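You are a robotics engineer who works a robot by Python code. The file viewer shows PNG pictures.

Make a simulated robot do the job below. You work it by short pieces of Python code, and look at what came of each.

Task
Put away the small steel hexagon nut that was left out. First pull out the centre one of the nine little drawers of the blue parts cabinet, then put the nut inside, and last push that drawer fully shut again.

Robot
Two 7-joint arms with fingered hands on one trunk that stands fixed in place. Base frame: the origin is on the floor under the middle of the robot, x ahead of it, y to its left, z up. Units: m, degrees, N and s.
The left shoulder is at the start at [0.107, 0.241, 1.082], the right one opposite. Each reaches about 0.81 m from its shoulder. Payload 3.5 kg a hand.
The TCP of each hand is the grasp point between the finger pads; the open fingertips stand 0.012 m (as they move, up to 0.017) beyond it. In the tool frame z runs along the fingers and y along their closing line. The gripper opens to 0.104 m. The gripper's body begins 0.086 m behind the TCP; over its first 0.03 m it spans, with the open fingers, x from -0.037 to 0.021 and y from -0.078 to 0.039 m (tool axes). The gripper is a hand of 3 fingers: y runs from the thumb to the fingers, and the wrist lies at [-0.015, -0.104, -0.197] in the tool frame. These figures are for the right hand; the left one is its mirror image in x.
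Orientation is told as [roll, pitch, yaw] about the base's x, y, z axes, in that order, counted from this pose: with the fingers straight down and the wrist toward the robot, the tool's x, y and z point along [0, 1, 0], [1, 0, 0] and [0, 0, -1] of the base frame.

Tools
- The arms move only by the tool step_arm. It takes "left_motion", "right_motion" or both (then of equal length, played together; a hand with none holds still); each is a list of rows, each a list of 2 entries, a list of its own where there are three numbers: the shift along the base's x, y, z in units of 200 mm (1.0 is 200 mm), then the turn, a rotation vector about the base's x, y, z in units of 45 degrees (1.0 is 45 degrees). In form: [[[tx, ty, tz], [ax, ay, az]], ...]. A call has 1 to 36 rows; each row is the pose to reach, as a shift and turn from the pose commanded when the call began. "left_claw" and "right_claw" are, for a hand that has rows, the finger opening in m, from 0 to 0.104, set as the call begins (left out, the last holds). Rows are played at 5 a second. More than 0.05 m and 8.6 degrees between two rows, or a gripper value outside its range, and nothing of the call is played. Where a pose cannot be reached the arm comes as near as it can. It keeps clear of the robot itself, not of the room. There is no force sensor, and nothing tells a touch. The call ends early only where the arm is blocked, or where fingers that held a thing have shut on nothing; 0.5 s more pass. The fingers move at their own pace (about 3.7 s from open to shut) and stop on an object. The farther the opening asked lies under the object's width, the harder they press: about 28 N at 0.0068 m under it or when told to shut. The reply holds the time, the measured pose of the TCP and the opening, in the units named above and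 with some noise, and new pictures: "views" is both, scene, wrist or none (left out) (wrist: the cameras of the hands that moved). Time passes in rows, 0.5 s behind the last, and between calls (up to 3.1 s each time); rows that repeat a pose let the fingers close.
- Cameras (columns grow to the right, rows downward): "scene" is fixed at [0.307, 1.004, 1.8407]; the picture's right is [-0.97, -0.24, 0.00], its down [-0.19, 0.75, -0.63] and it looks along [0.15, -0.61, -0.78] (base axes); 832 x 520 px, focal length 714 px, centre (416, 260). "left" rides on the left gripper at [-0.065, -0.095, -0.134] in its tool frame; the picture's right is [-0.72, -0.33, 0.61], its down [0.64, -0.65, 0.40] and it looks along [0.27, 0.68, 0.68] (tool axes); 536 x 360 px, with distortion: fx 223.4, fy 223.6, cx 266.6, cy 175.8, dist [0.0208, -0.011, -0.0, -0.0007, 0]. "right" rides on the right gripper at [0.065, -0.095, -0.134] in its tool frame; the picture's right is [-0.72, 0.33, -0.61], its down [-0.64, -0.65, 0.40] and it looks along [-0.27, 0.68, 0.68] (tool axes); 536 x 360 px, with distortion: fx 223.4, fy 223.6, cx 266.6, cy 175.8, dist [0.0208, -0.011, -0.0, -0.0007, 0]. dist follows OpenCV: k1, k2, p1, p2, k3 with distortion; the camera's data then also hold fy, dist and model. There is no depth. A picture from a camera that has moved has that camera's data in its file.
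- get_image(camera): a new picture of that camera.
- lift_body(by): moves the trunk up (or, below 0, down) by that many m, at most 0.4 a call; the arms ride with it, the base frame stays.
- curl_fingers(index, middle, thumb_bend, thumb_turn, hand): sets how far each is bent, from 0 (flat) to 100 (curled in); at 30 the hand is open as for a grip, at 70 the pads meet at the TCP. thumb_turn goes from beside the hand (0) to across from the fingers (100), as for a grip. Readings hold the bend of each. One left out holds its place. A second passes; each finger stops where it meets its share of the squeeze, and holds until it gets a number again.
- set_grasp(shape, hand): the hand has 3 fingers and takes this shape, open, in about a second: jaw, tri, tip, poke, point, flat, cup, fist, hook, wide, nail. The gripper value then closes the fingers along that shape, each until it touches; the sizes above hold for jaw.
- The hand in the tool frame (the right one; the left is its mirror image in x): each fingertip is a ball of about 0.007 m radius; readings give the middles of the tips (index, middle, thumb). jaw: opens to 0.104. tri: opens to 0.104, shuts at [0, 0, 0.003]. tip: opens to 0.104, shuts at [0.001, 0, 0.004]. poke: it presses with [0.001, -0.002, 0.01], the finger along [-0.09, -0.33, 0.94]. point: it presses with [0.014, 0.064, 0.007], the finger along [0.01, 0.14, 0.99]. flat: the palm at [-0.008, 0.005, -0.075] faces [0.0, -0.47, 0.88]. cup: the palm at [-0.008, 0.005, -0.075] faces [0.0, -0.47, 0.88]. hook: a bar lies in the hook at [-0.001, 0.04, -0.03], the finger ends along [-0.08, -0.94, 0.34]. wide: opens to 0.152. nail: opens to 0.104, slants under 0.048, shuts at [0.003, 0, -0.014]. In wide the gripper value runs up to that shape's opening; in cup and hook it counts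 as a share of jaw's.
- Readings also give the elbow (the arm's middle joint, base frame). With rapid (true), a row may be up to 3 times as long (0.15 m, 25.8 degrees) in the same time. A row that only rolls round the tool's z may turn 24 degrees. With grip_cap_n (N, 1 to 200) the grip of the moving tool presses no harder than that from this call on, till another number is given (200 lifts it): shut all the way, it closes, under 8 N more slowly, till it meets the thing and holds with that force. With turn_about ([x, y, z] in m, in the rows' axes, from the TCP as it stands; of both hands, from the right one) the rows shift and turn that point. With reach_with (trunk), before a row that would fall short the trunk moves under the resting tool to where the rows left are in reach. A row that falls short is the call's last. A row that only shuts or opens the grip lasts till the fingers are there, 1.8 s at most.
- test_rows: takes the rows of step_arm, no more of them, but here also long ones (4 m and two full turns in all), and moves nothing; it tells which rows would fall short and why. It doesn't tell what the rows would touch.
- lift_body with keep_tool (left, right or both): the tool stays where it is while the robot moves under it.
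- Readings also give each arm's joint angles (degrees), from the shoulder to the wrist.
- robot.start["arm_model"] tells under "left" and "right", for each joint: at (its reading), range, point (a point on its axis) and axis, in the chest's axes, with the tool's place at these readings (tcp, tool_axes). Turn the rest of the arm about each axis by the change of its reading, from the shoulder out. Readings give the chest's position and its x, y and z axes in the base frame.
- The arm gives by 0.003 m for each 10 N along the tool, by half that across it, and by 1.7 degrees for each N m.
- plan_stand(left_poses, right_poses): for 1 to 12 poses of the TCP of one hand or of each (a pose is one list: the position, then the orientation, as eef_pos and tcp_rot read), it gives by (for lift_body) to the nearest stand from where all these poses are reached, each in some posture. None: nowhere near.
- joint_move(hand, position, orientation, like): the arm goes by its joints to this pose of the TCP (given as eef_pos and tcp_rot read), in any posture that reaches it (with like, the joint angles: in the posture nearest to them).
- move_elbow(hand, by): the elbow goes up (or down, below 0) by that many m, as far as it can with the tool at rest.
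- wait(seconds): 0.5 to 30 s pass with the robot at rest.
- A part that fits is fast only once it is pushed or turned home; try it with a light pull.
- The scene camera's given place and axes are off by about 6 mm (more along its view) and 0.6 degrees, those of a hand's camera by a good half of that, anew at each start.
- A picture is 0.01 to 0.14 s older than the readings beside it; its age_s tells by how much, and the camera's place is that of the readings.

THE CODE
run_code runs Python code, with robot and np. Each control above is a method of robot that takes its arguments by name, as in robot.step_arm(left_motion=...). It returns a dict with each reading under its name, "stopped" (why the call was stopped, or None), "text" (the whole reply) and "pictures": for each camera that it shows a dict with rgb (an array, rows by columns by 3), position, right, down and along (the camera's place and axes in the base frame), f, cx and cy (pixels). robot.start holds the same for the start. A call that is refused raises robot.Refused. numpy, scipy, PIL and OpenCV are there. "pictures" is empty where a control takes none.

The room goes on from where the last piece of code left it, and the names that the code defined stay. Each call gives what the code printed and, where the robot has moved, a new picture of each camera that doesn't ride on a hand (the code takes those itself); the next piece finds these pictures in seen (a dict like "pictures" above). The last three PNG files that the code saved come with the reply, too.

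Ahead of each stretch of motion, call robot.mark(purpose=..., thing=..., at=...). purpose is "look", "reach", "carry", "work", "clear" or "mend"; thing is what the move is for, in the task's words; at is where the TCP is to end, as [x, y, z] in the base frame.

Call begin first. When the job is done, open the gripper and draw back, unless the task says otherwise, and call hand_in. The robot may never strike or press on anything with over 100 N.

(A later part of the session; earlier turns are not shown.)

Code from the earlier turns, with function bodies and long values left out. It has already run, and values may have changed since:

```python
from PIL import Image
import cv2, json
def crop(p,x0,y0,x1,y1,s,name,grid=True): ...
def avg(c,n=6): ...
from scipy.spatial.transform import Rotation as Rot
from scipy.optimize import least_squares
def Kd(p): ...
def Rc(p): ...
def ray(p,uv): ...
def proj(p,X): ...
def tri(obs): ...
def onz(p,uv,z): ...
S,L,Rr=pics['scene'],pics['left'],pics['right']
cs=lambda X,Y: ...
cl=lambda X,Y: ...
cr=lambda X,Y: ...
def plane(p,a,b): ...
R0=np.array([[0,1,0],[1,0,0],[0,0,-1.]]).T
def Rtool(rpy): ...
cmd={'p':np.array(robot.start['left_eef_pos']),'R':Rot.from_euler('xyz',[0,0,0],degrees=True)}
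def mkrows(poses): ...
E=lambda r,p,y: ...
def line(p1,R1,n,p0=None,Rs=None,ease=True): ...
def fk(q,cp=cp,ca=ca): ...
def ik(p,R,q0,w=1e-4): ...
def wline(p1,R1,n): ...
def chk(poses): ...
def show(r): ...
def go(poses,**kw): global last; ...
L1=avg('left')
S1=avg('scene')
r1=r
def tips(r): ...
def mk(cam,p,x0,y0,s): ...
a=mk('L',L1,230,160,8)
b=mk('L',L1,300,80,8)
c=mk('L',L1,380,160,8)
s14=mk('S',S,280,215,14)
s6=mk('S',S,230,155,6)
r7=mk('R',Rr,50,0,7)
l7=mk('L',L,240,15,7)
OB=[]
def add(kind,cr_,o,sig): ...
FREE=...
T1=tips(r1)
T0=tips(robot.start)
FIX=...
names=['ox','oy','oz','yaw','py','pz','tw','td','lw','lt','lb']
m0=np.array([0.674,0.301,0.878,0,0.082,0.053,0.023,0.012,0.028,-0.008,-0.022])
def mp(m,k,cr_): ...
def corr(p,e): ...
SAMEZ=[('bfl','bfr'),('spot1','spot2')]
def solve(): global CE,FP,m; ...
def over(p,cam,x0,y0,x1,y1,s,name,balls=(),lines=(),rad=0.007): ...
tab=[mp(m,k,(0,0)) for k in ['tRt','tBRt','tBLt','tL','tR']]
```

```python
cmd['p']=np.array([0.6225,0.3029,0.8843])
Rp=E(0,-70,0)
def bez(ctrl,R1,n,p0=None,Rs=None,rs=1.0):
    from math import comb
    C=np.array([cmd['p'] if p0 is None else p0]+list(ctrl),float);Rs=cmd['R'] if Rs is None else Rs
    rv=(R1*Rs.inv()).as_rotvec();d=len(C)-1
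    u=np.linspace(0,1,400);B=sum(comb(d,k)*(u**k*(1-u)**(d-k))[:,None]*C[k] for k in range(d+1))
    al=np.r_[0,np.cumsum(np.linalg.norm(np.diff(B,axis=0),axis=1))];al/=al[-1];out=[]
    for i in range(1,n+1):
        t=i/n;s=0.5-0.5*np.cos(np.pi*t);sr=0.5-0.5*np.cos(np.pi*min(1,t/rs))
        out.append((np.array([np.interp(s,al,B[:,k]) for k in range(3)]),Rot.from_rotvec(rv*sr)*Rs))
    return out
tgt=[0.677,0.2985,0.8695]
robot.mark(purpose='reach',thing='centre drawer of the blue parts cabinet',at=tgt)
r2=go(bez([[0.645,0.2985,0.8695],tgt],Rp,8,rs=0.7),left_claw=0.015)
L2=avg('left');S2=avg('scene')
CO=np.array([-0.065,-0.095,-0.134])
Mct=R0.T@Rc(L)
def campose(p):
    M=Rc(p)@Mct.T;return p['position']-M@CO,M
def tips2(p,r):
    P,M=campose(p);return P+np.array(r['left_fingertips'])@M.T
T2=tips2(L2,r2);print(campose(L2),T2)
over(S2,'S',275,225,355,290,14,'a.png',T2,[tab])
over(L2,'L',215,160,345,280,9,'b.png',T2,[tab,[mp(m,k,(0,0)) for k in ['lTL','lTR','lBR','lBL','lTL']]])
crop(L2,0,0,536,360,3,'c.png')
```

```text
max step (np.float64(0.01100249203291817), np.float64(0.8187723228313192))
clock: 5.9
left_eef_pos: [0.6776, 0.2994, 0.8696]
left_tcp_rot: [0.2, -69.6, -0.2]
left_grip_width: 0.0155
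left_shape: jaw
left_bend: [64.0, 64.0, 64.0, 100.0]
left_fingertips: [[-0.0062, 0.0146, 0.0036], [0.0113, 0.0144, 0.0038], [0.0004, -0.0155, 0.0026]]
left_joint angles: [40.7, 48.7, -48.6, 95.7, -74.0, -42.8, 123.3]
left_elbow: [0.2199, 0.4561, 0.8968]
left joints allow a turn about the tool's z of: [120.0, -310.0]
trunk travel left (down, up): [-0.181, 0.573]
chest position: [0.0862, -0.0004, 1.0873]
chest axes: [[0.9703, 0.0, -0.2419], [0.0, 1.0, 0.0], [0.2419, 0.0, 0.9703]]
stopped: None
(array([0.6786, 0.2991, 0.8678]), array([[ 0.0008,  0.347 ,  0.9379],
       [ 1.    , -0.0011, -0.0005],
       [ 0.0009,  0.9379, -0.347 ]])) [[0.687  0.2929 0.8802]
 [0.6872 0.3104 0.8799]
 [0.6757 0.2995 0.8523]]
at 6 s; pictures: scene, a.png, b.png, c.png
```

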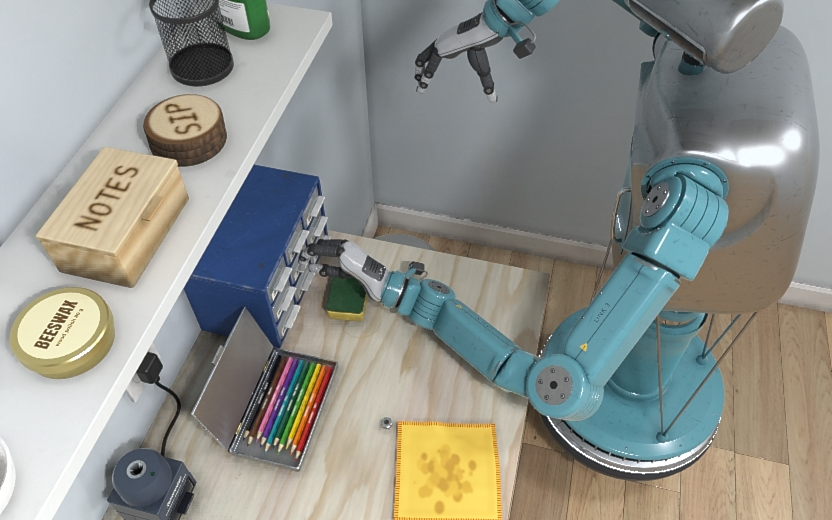

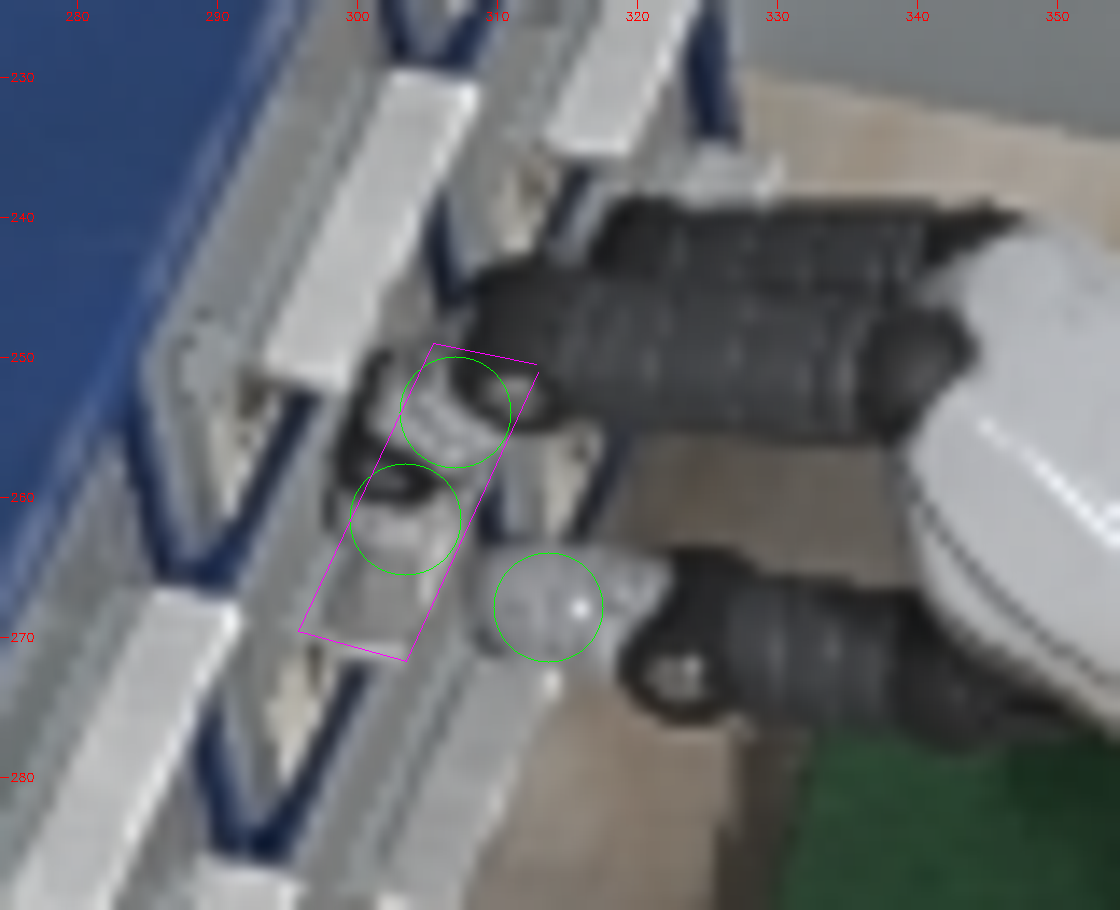

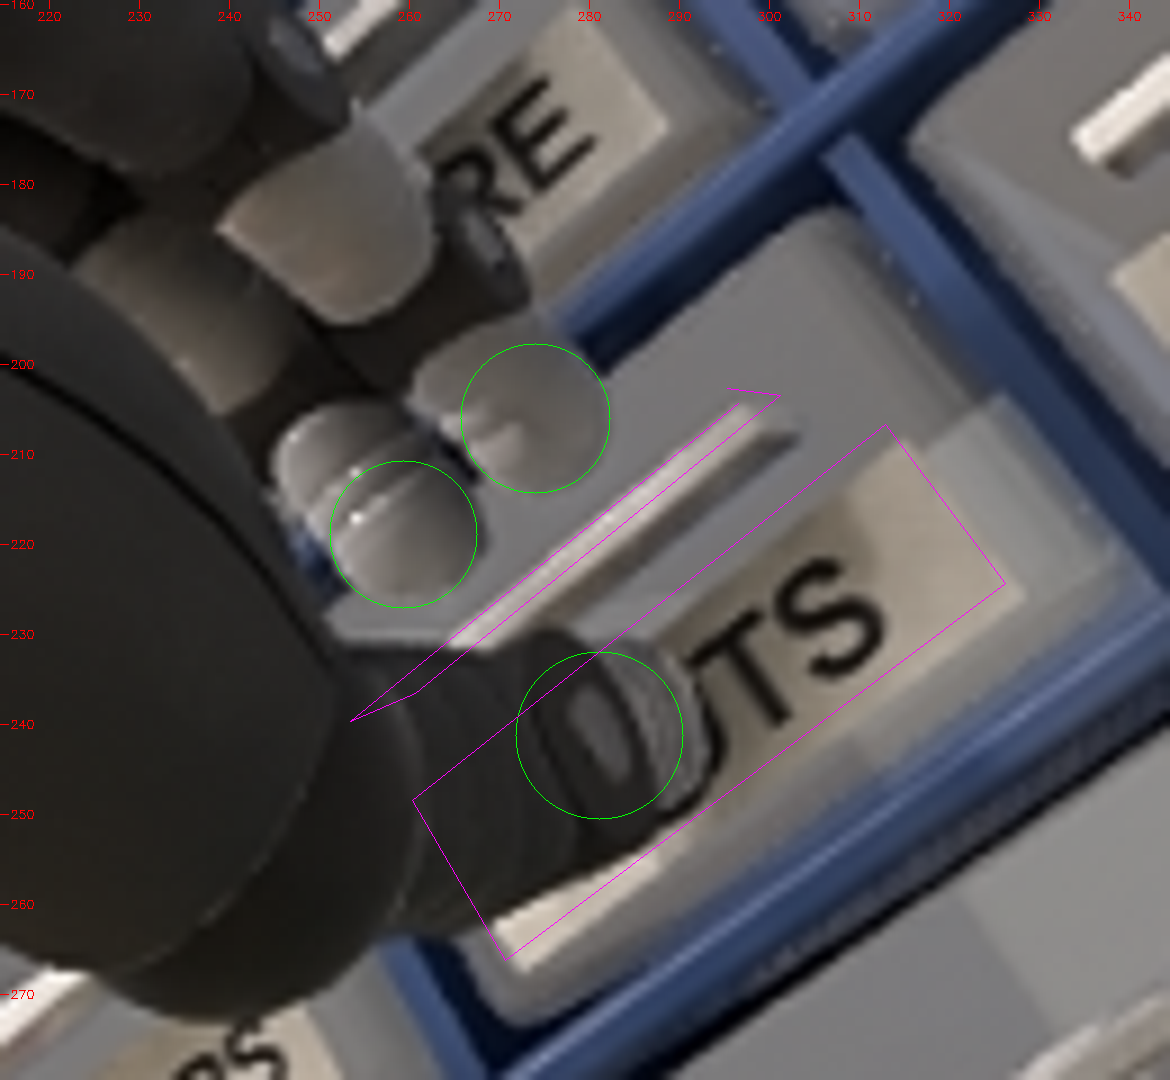

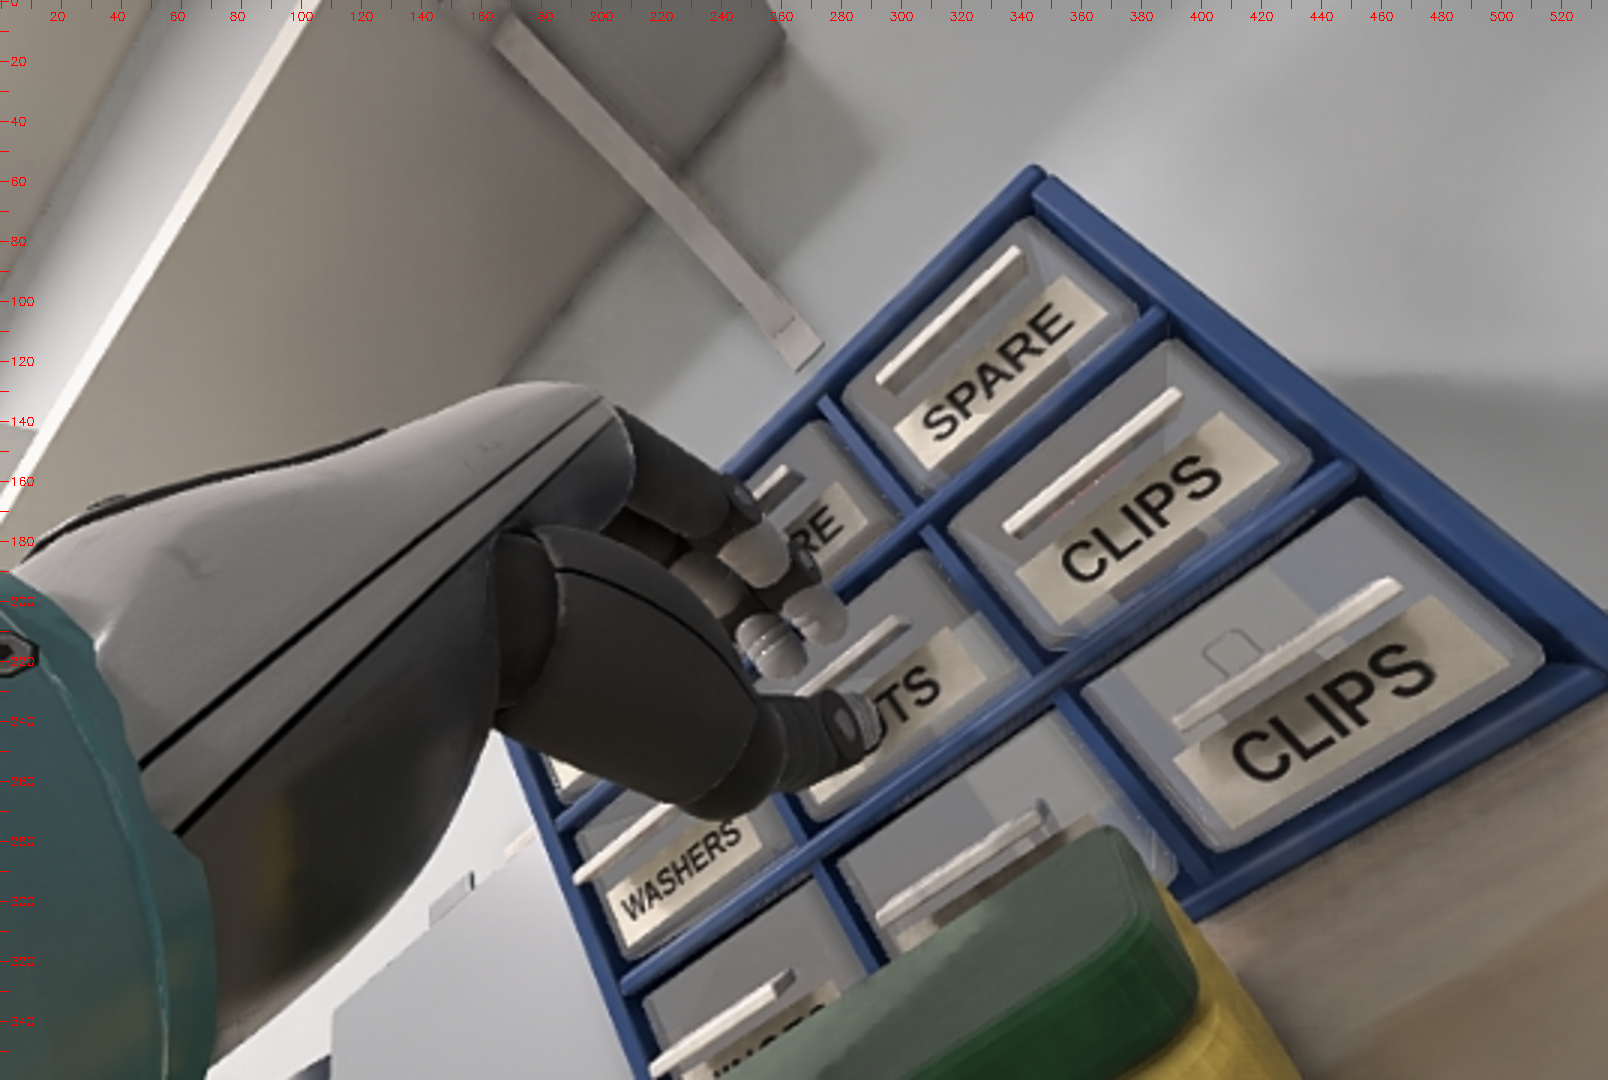

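```python
tgt=[0.6802,0.2985,0.8695]
robot.mark(purpose='reach',thing='centre drawer of the blue parts cabinet',at=tgt)
r3=go(line(tgt,Rp,3,ease=False)+[(np.array(tgt),Rp)],left_claw=0.0,grip_cap_n=14)
L3=avg('left');S3=avg('scene')
T3=tips2(L3,r3);print(campose(L3),T3)
over(S3,'S',275,225,355,290,14,'a.png',T3,[tab])
over(L3,'L',215,160,345,280,9,'b.png',T3,[tab,[mp(m,k,(0,0)) for k in ['lTL','lTR','lBR','lBL','lTL']]])
```

```text
max step (np.float64(0.0010666666666666602), np.float64(6.3611093629270335e-15))
clock: 7.2
left_eef_pos: [0.6789, 0.2974, 0.8706]
left_tcp_rot: [0.2, -69.7, -0.2]
left_grip_width: 0.0
left_shape: jaw
left_bend: [70.0, 70.0, 70.0, 100.0]
left_fingertips: [[-0.0067, 0.0052, 0.0029], [0.0103, 0.0075, 0.0044], [0.0004, -0.0065, 0.0034]]
left_joint angles: [41.0, 48.2, -48.6, 95.4, -73.9, -42.7, 123.0]
left_elbow: [0.2222, 0.4486, 0.8964]
left joints allow a turn about the tool's z of: [120.0, -310.0]
trunk travel left (down, up): [-0.181, 0.573]
chest position: [0.0858, -0.0004, 1.0873]
chest axes: [[0.9704, 0.0, -0.2415], [0.0, 1.0, 0.0], [0.2415, 0.0, 0.9704]]
stopped: None
(array([0.6791, 0.2969, 0.8693]), array([[-0.0001,  0.3447,  0.9387],
       [ 1.    , -0.0003,  0.0003],
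       [ 0.0004,  0.9387, -0.3447]])) [[0.6836 0.2902 0.8732]
 [0.6858 0.3072 0.8748]
 [0.6801 0.2973 0.862 ]]
at 7 s; pictures: scene, a.png, b.png
```

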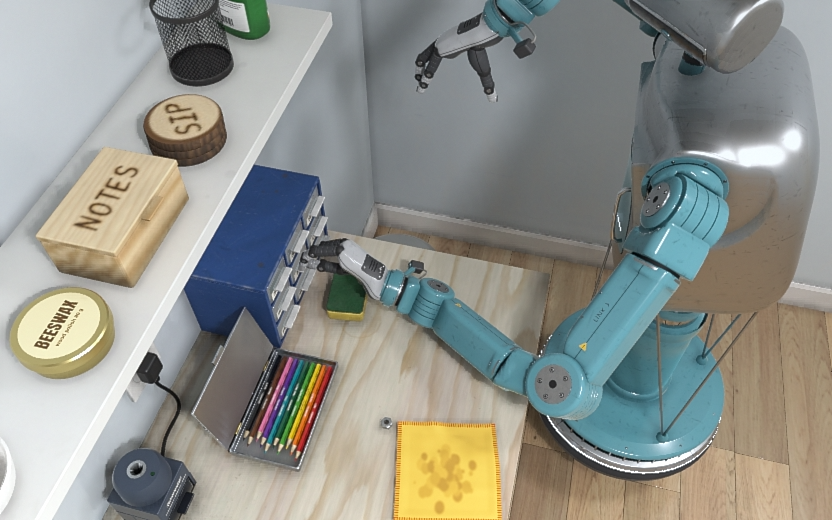

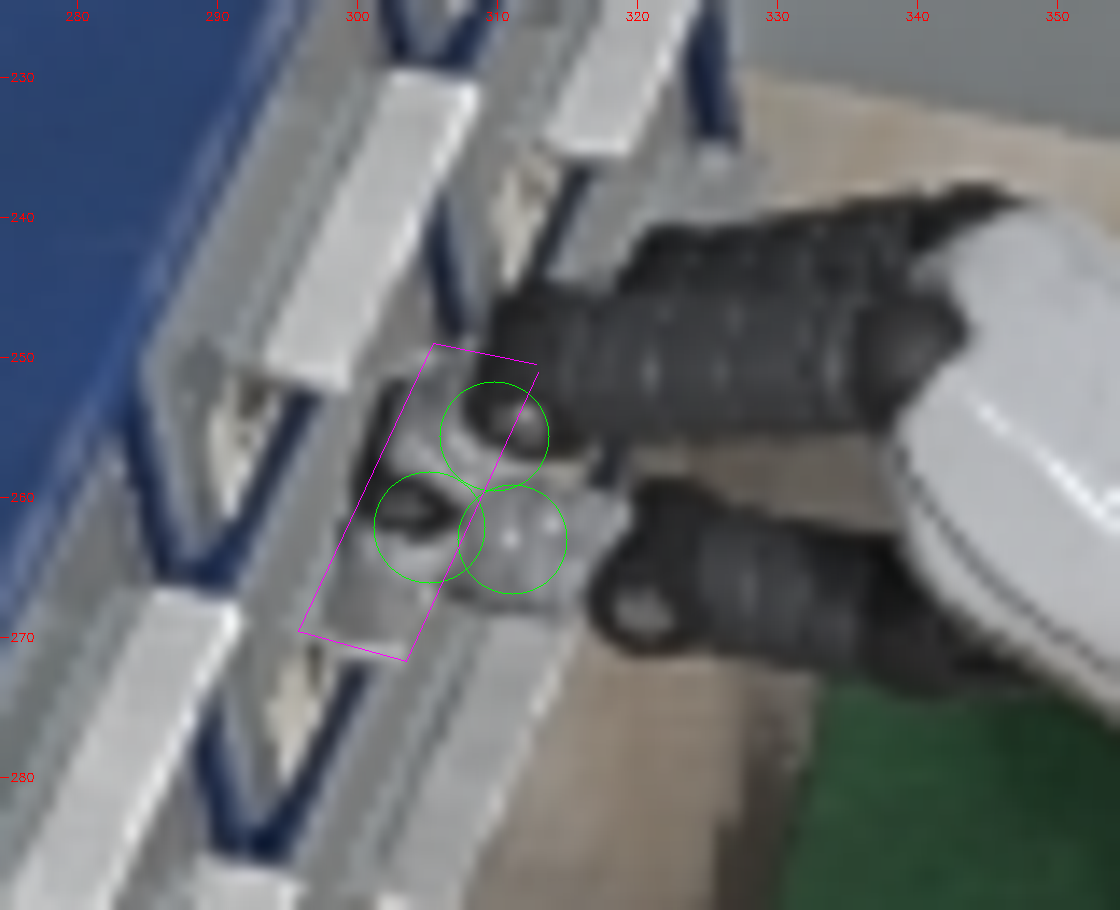

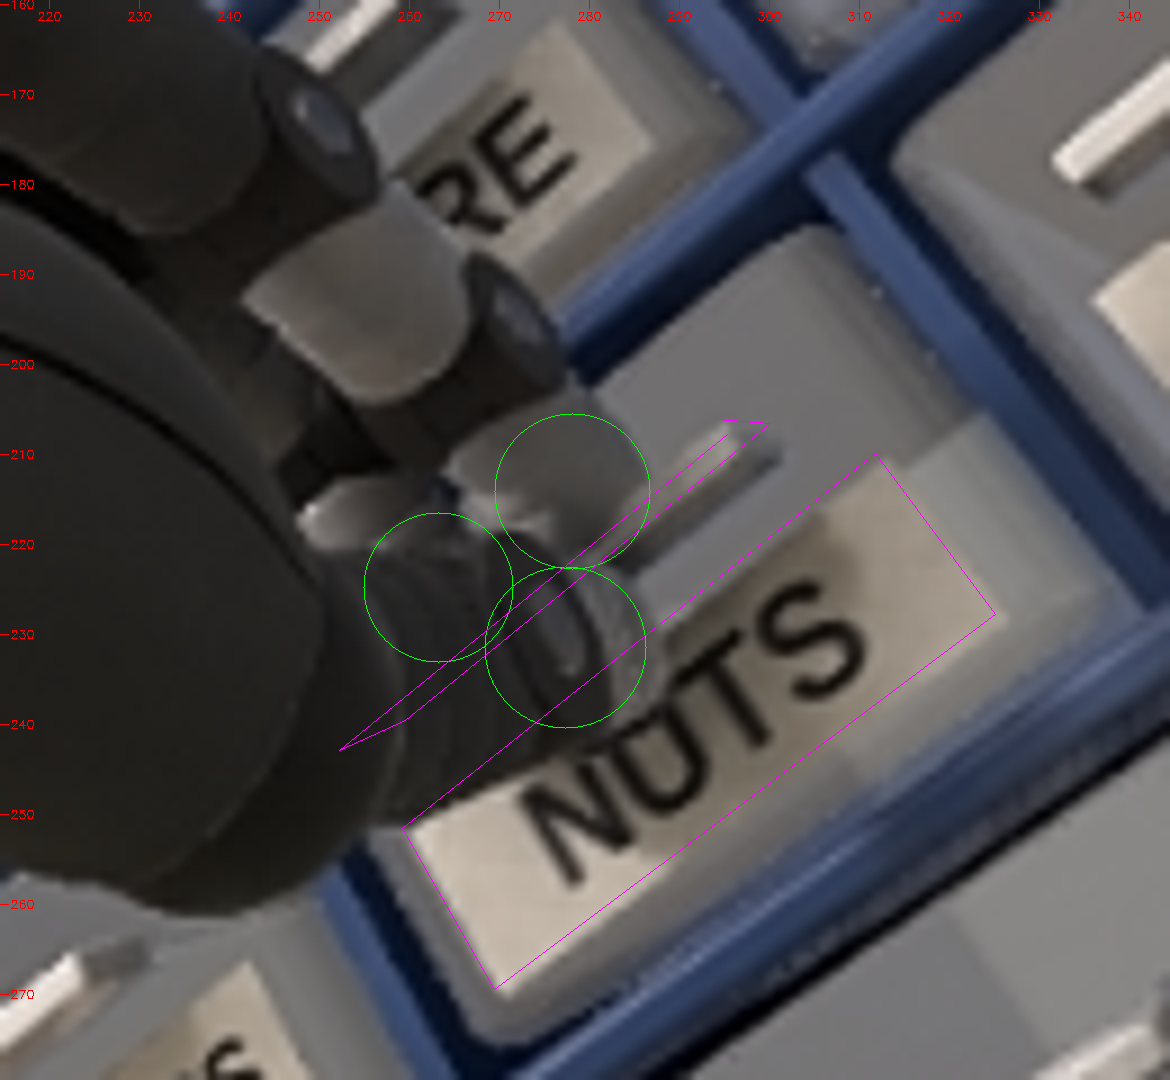

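```python
tgt=[0.590,0.2985,0.8695]
robot.mark(purpose='work',thing='centre drawer of the blue parts cabinet',at=tgt)
r4=go(line(tgt,Rp,14))
L4=avg('left');S4=avg('scene');R4=avg('right')
T4=tips2(L4,r4);print(campose(L4),T4)
over(S4,'S',260,200,440,330,7,'a.png',T4,[tab])
crop(L4,0,0,536,360,3,'b.png')
crop(R4,20,0,255,190,6,'c.png')
```

```text
max step (np.float64(0.010035694121429795), np.float64(6.3611093629270335e-15))
clock: 10.3
left_eef_pos: [0.5911, 0.2969, 0.8701]
left_tcp_rot: [0.3, -69.7, -0.2]
left_grip_width: 0.0
left_shape: jaw
left_bend: [70.0, 70.0, 70.0, 100.0]
left_fingertips: [[-0.0067, 0.0052, 0.0029], [0.0104, 0.0066, 0.0049], [0.0004, -0.0065, 0.0034]]
left_joint angles: [28.0, 59.4, -48.1, 114.2, -72.8, -53.9, 119.9]
left_elbow: [0.1634, 0.4895, 0.9204]
left joints allow a turn about the tool's z of: [80.0, -200.0]
trunk travel left (down, up): [-0.181, 0.573]
chest position: [0.087, -0.0003, 1.0865]
chest axes: [[0.9701, 0.0, -0.2428], [0.0, 1.0, 0.0], [0.2428, 0.0, 0.9701]]
stopped: None
(array([0.591 , 0.297 , 0.8694]), array([[-0.    ,  0.3452,  0.9385],
       [ 1.    , -0.0001,  0.0001],
       [ 0.0002,  0.9385, -0.3452]])) [[0.5955 0.2903 0.8733]
 [0.5978 0.3074 0.8739]
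 [0.5919 0.2974 0.8621]]
at 10 s; pictures: scene, a.png, b.png, c.png
```

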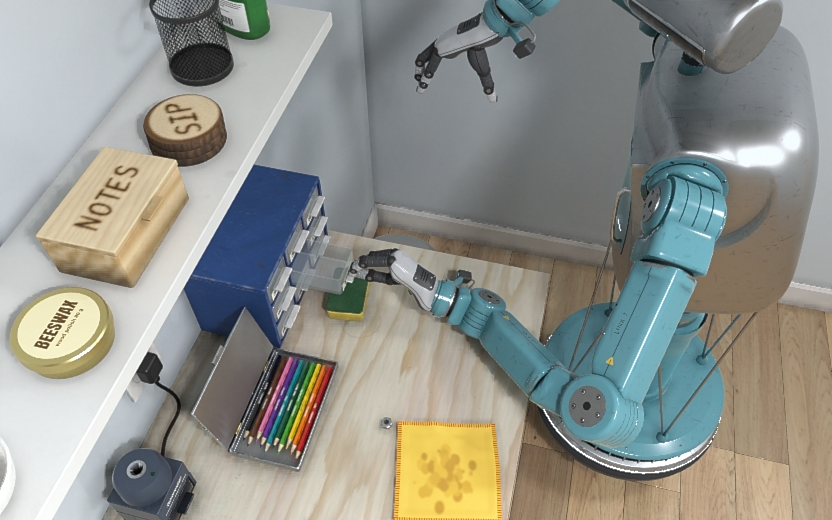

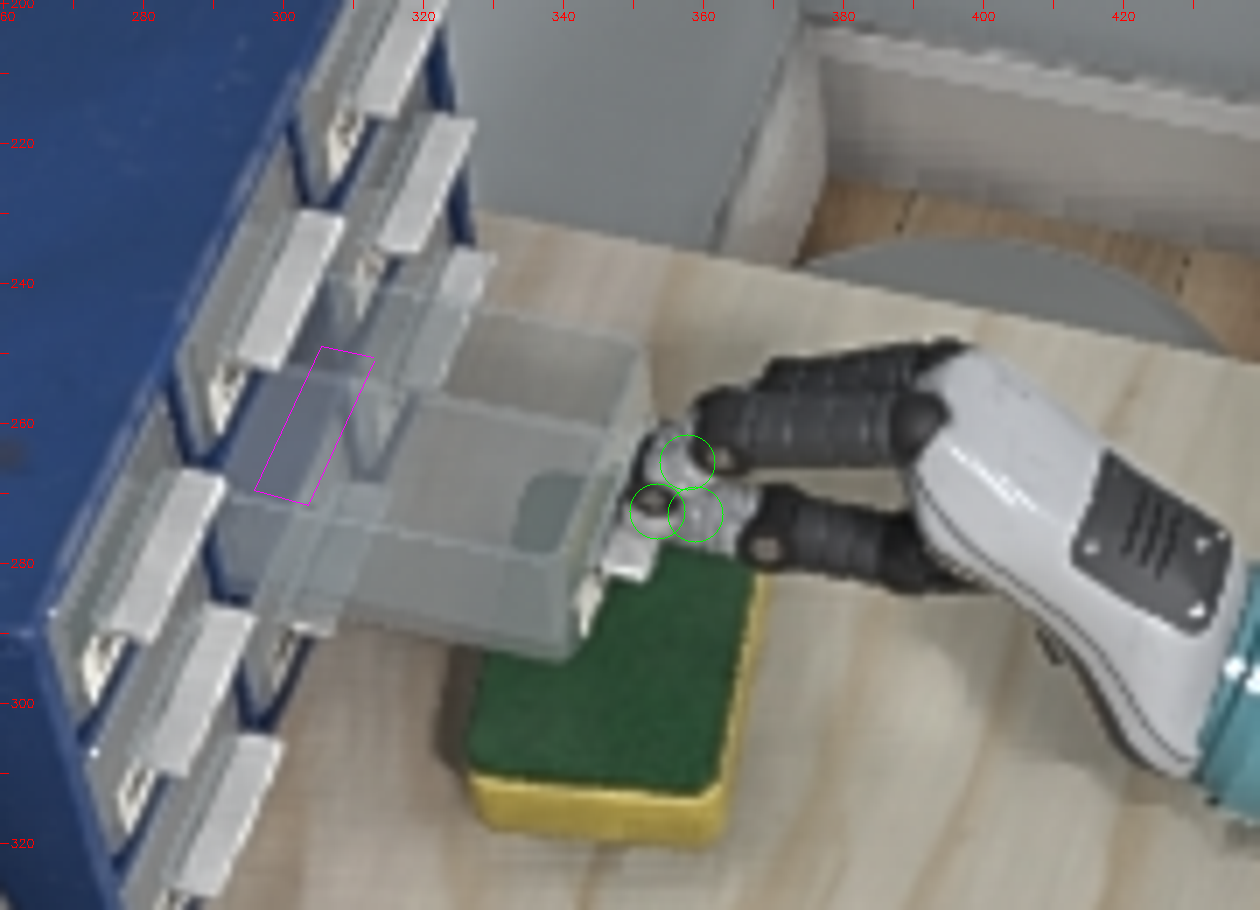

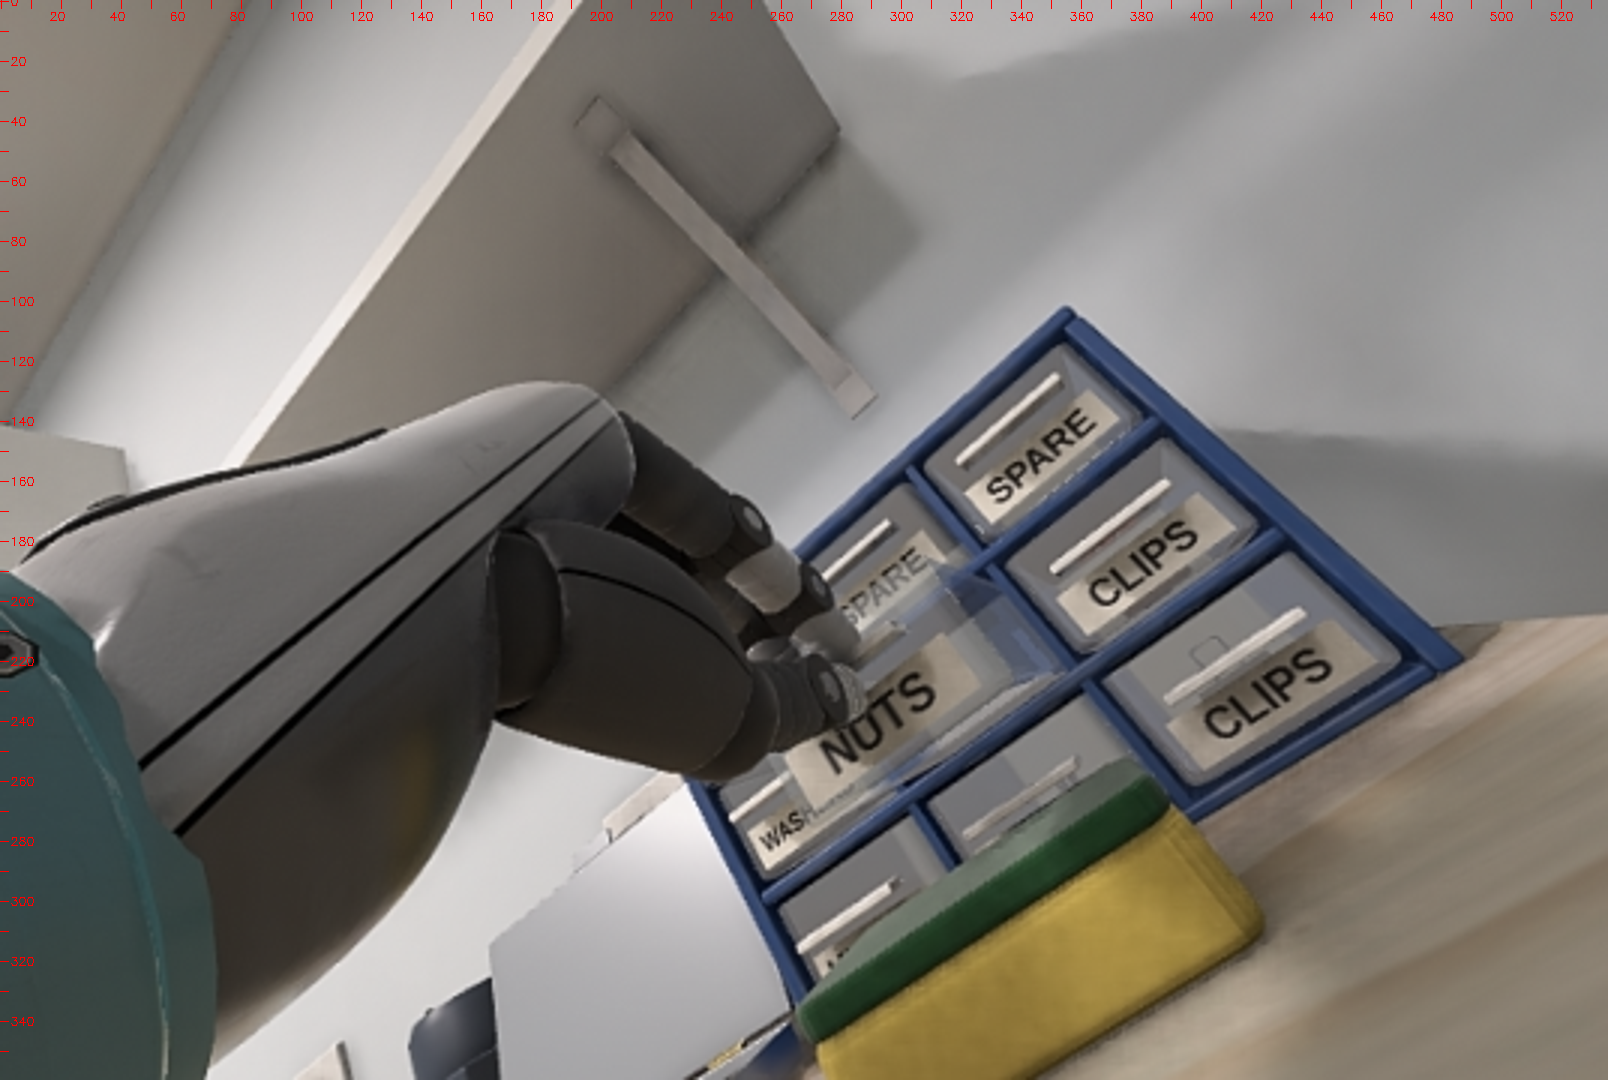

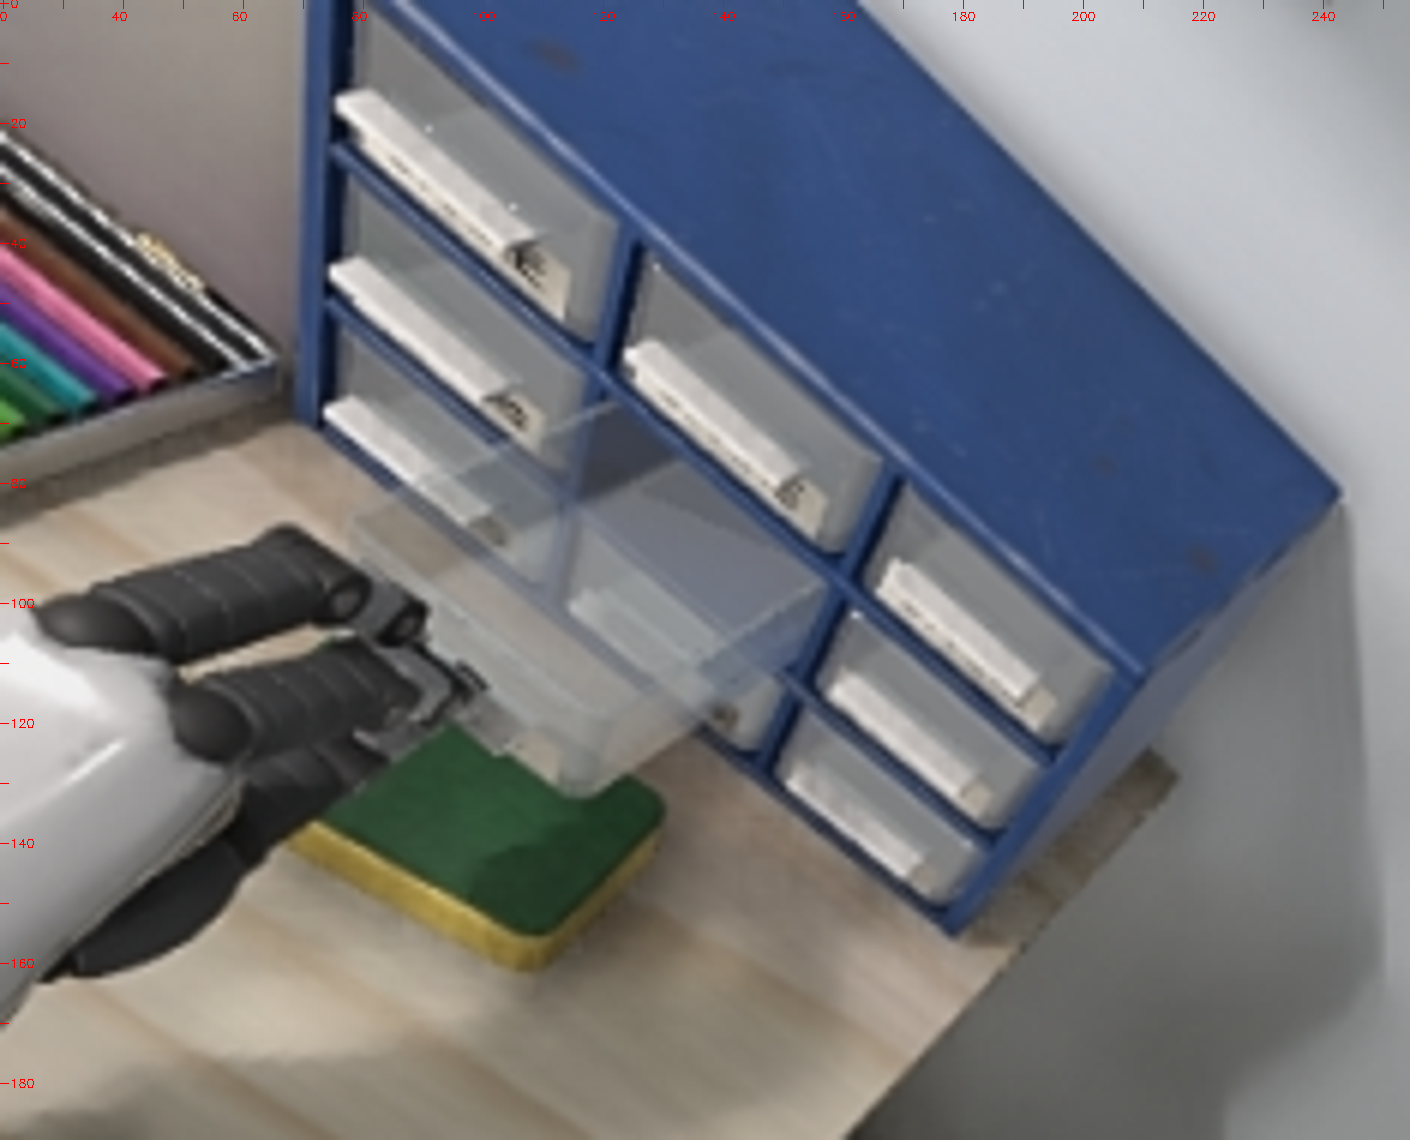

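```python
tgt=[0.577,0.2985,0.8695]
robot.mark(purpose='work',thing='centre drawer of the blue parts cabinet',at=tgt)
r5=go(line(tgt,Rp,4))
L5=avg('left');S5=avg('scene');R5=avg('right')
T5=tips2(L5,r5);print(campose(L5),T5)
def drawer(d,hw=0.0375,z0=-0.0275,z1=0.019):
    o=m[:3];x0=o[0]+m[7]-d;x1=o[0]+m[7]
    Ls=[[[x1,o[1]-hw,o[2]+z],[x0,o[1]-hw,o[2]+z],[x0,o[1]+hw,o[2]+z],[x1,o[1]+hw,o[2]+z]] for z in (z0,z1)]
    return Ls+[np.array(tab)-[d,0,0],np.array([mp(m,k,(0,0)) for k in ['lTL','lTR','lBR','lBL','lTL']])-[d,0,0]]
over(S5,'S',275,220,385,305,12,'a.png',T5,drawer(0.1))
over(L5,'L',225,165,365,285,9,'b.png',T5,drawer(0.1))
over(R5,'R',50,50,180,150,10,'c.png',T5,drawer(0.1))
```

```text
max step (np.float64(0.004596194077712612), np.float64(0.0))
clock: 11.3
left_eef_pos: [0.577, 0.2979, 0.8704]
left_tcp_rot: [0.3, -69.7, -0.3]
left_grip_width: 0.0
left_shape: jaw
left_bend: [70.0, 70.0, 70.0, 100.0]
left_fingertips: [[-0.0067, 0.0052, 0.0029], [0.0114, 0.0065, 0.0051], [0.0004, -0.0065, 0.0034]]
left_joint angles: [25.9, 60.9, -48.0, 116.6, -73.4, -55.5, 120.0]
left_elbow: [0.1591, 0.4914, 0.9253]
left joints allow a turn about the tool's z of: [80.0, -190.0]
trunk travel left (down, up): [-0.181, 0.573]
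chest position: [0.0869, -0.0003, 1.0865]
chest axes: [[0.9701, 0.0, -0.2428], [0.0, 1.0, 0.0], [0.2428, 0.0, 0.9701]]
stopped: None
(array([0.5774, 0.2979, 0.8708]), array([[ 0.0011,  0.3435,  0.9392],
       [ 1.    , -0.0004, -0.001 ],
       [ 0.0001,  0.9392, -0.3435]])) [[0.582  0.2912 0.8747]
 [0.5845 0.3093 0.8752]
 [0.5784 0.2983 0.8635]]
at 11 s; pictures: scene, a.png, b.png, c.png
```

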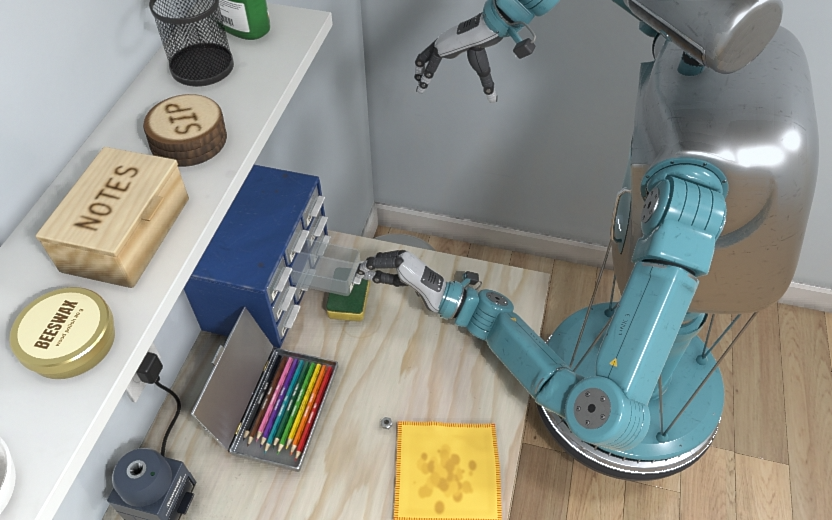

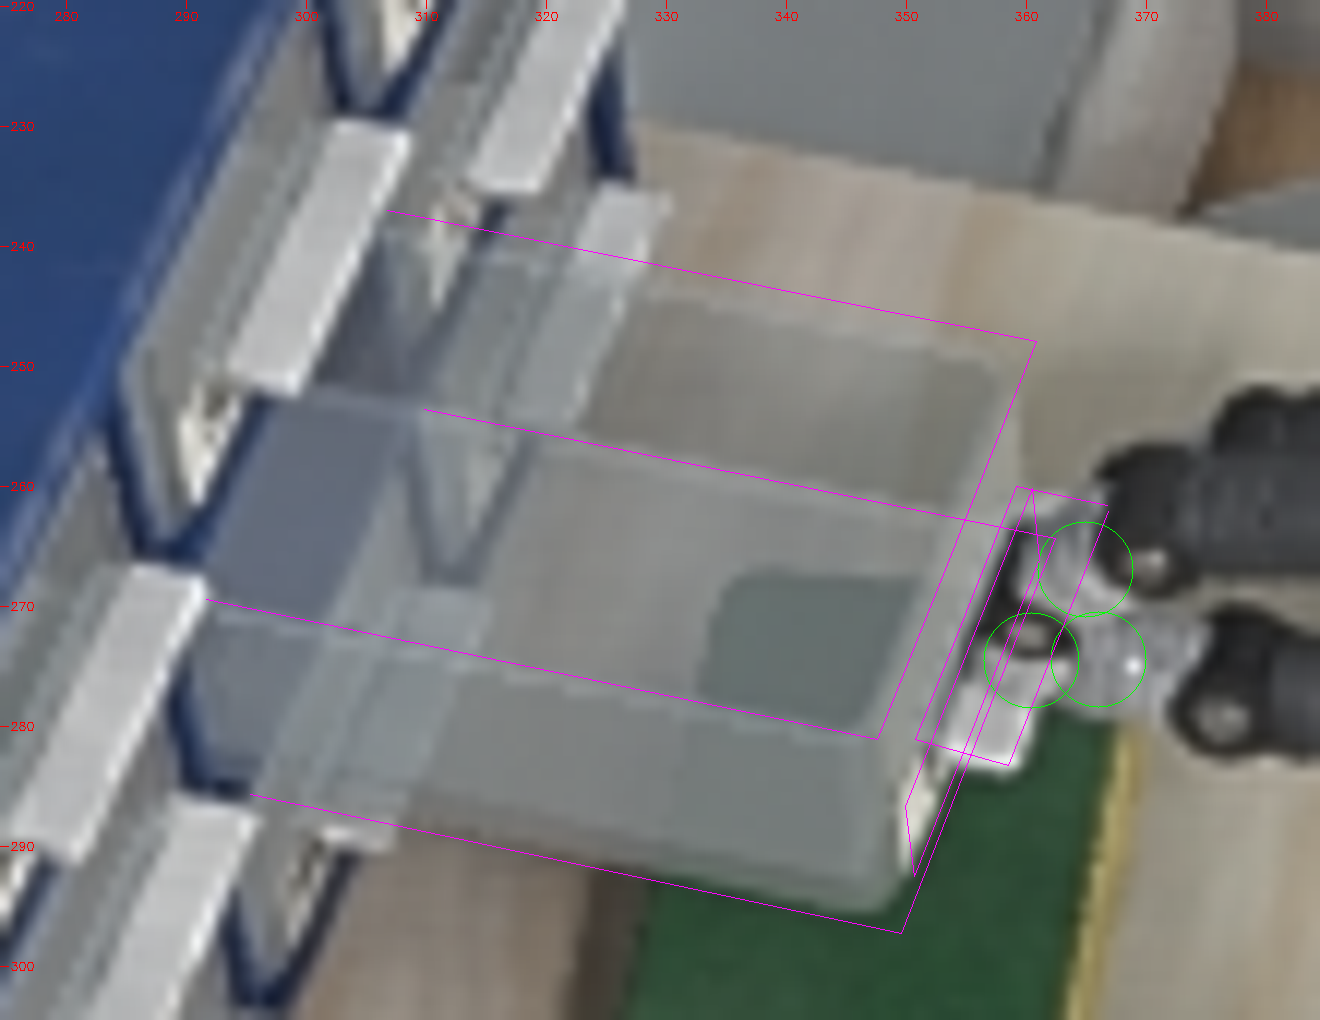

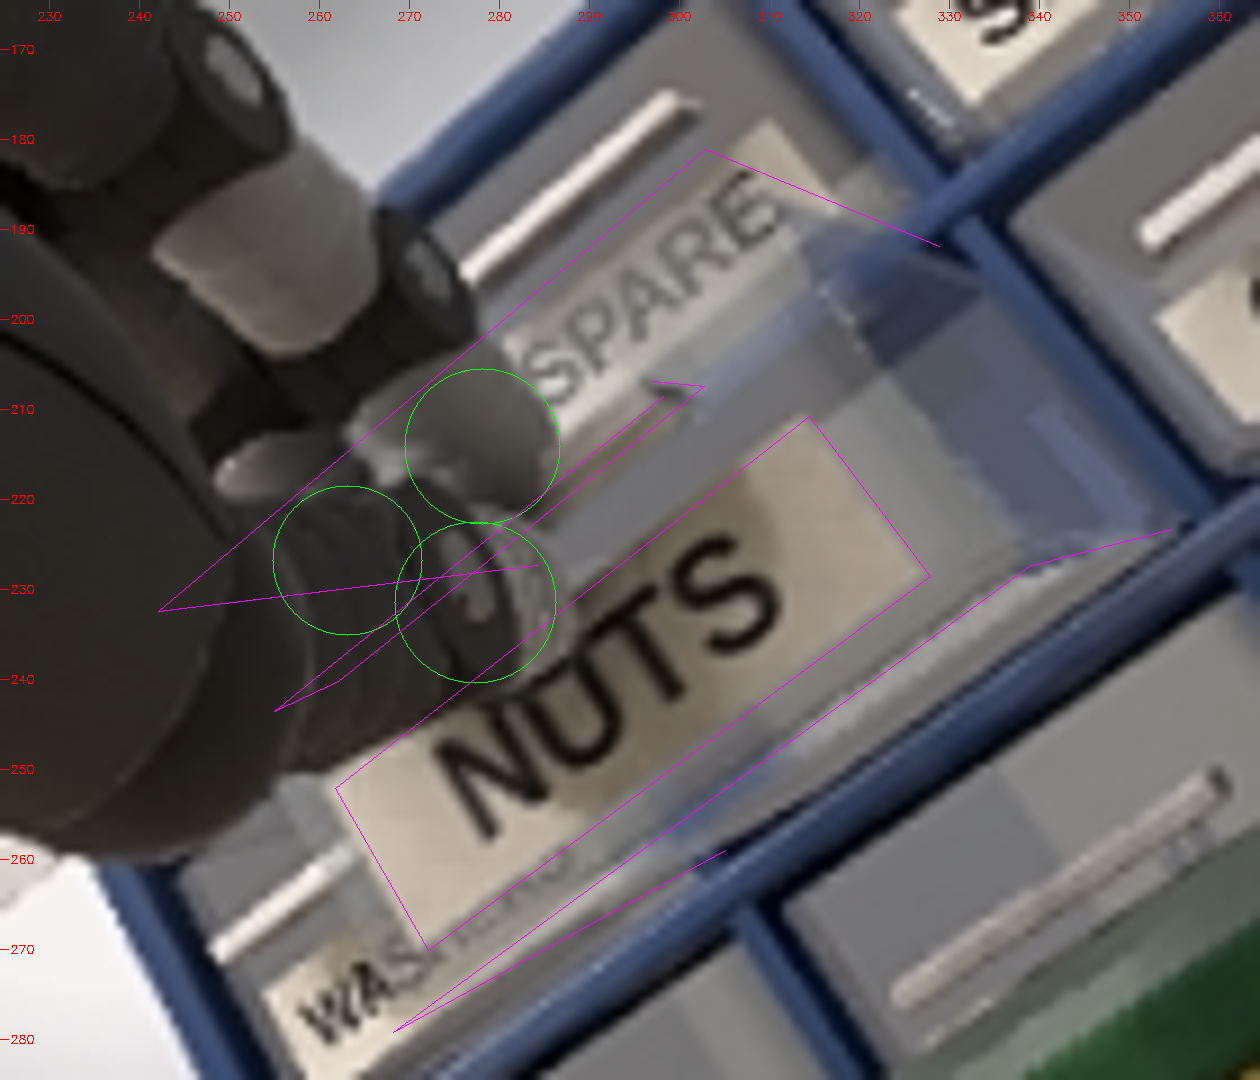

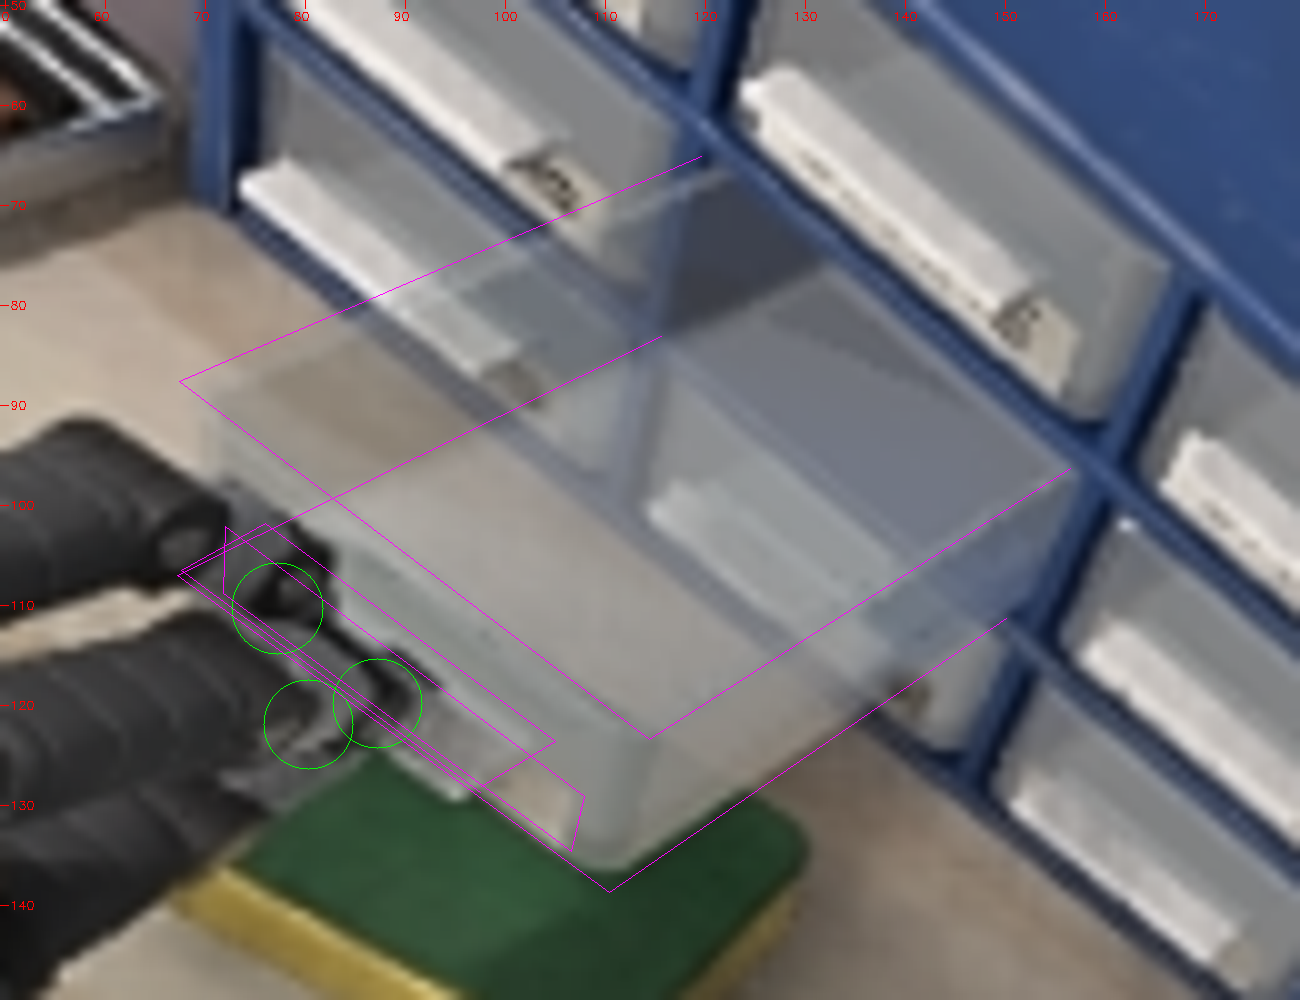

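```python
def ortho(p,cam,c,z,half,n=800):
    q=corr(p,CE[cam]);g=(np.arange(n)+.5)/n*2*half-half
    U,V=np.meshgrid(g,g)   # image right = -y, image down = -x
    X=np.c_[(c[0]-V).ravel(),(c[1]-U).ravel(),np.full(n*n,z)]
    K,d=Kd(q);Y=(X-q['position'])@Rc(q);x=Y[:,0]/Y[:,2];y=Y[:,1]/Y[:,2];r2=x*x+y*y
    k=1+d[0]*r2+d[1]*r2*r2
    xd=x*k+2*d[2]*x*y+d[3]*(r2+2*x*x);yd=y*k+d[2]*(r2+2*y*y)+2*d[3]*x*y
    A=cv2.remap(p['rgb'],(K[0,0]*xd+K[0,2]).reshape(n,n).astype('f4'),(K[1,1]*yd+K[1,2]).reshape(n,n).astype('f4'),cv2.INTER_CUBIC)
    for i in range(-int(half/0.005),int(half/0.005)+1):
        t=int(n/2+i*0.005/half*n/2);cv2.line(A,(t,0),(t,10 if i else 25),(255,0,0),1);cv2.line(A,(0,t),(10 if i else 25,t),(255,0,0),1)
    cv2.circle(A,(n//2,n//2),2,(255,0,0),-1)
    return A
Sa=avg('scene',12)
nut=FP['nut']
Image.fromarray(np.hstack([ortho(Sa,'S',nut,nut[2],0.03),ortho(L,'L',nut,nut[2],0.03)])).save('a.png')
Image.fromarray(ortho(Sa,'S',[0.52,0.45],0.779,0.3,1000)).save('b.png')
q5=np.array(r5['left_joint angles'])
for yaw in [-90,-75,-60,-45,45,60,90]:
    q=q5.copy()
    for p,R in wline([0.48,0.52,0.83],E(0,0,yaw),10)+[(np.array([0.48,0.52,0.77]),E(0,0,yaw))]:
        q,e=ik(p,R,q)
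    print(yaw,np.round(q),round(e,4),fk(q)[2][3])
```

```text
-90 [ 102.   64. -118.   45.  -34.   85.   59.] 0.0 [0.2626 0.5007 1.062 ]
-75 [ 108.   70. -124.   56.  -32.   73.   72.] 0.0 [0.2322 0.5174 1.074 ]
-60 [ 41.  71. -27.  67. -69.  77. 100.] 0.0 [0.1792 0.5236 0.9979]
-45 [ 39.  81. -38.  77. -60.  57. 112.] 0.0 [0.1539 0.5374 1.0358]
45 [ 36.  86. -41. 111.  40. -65.  84.] 0.0 [0.1423 0.5411 1.0518]
60 [ 37.  79. -37. 109.  38. -80.  93.] 0.0 [0.1575 0.5339 1.0204]
90 [  41.   62.  -30.  101.   31. -107.  106.] 0.0 [0.1988 0.5019 0.9572]
at 11 s; pictures: a.png, b.png
```

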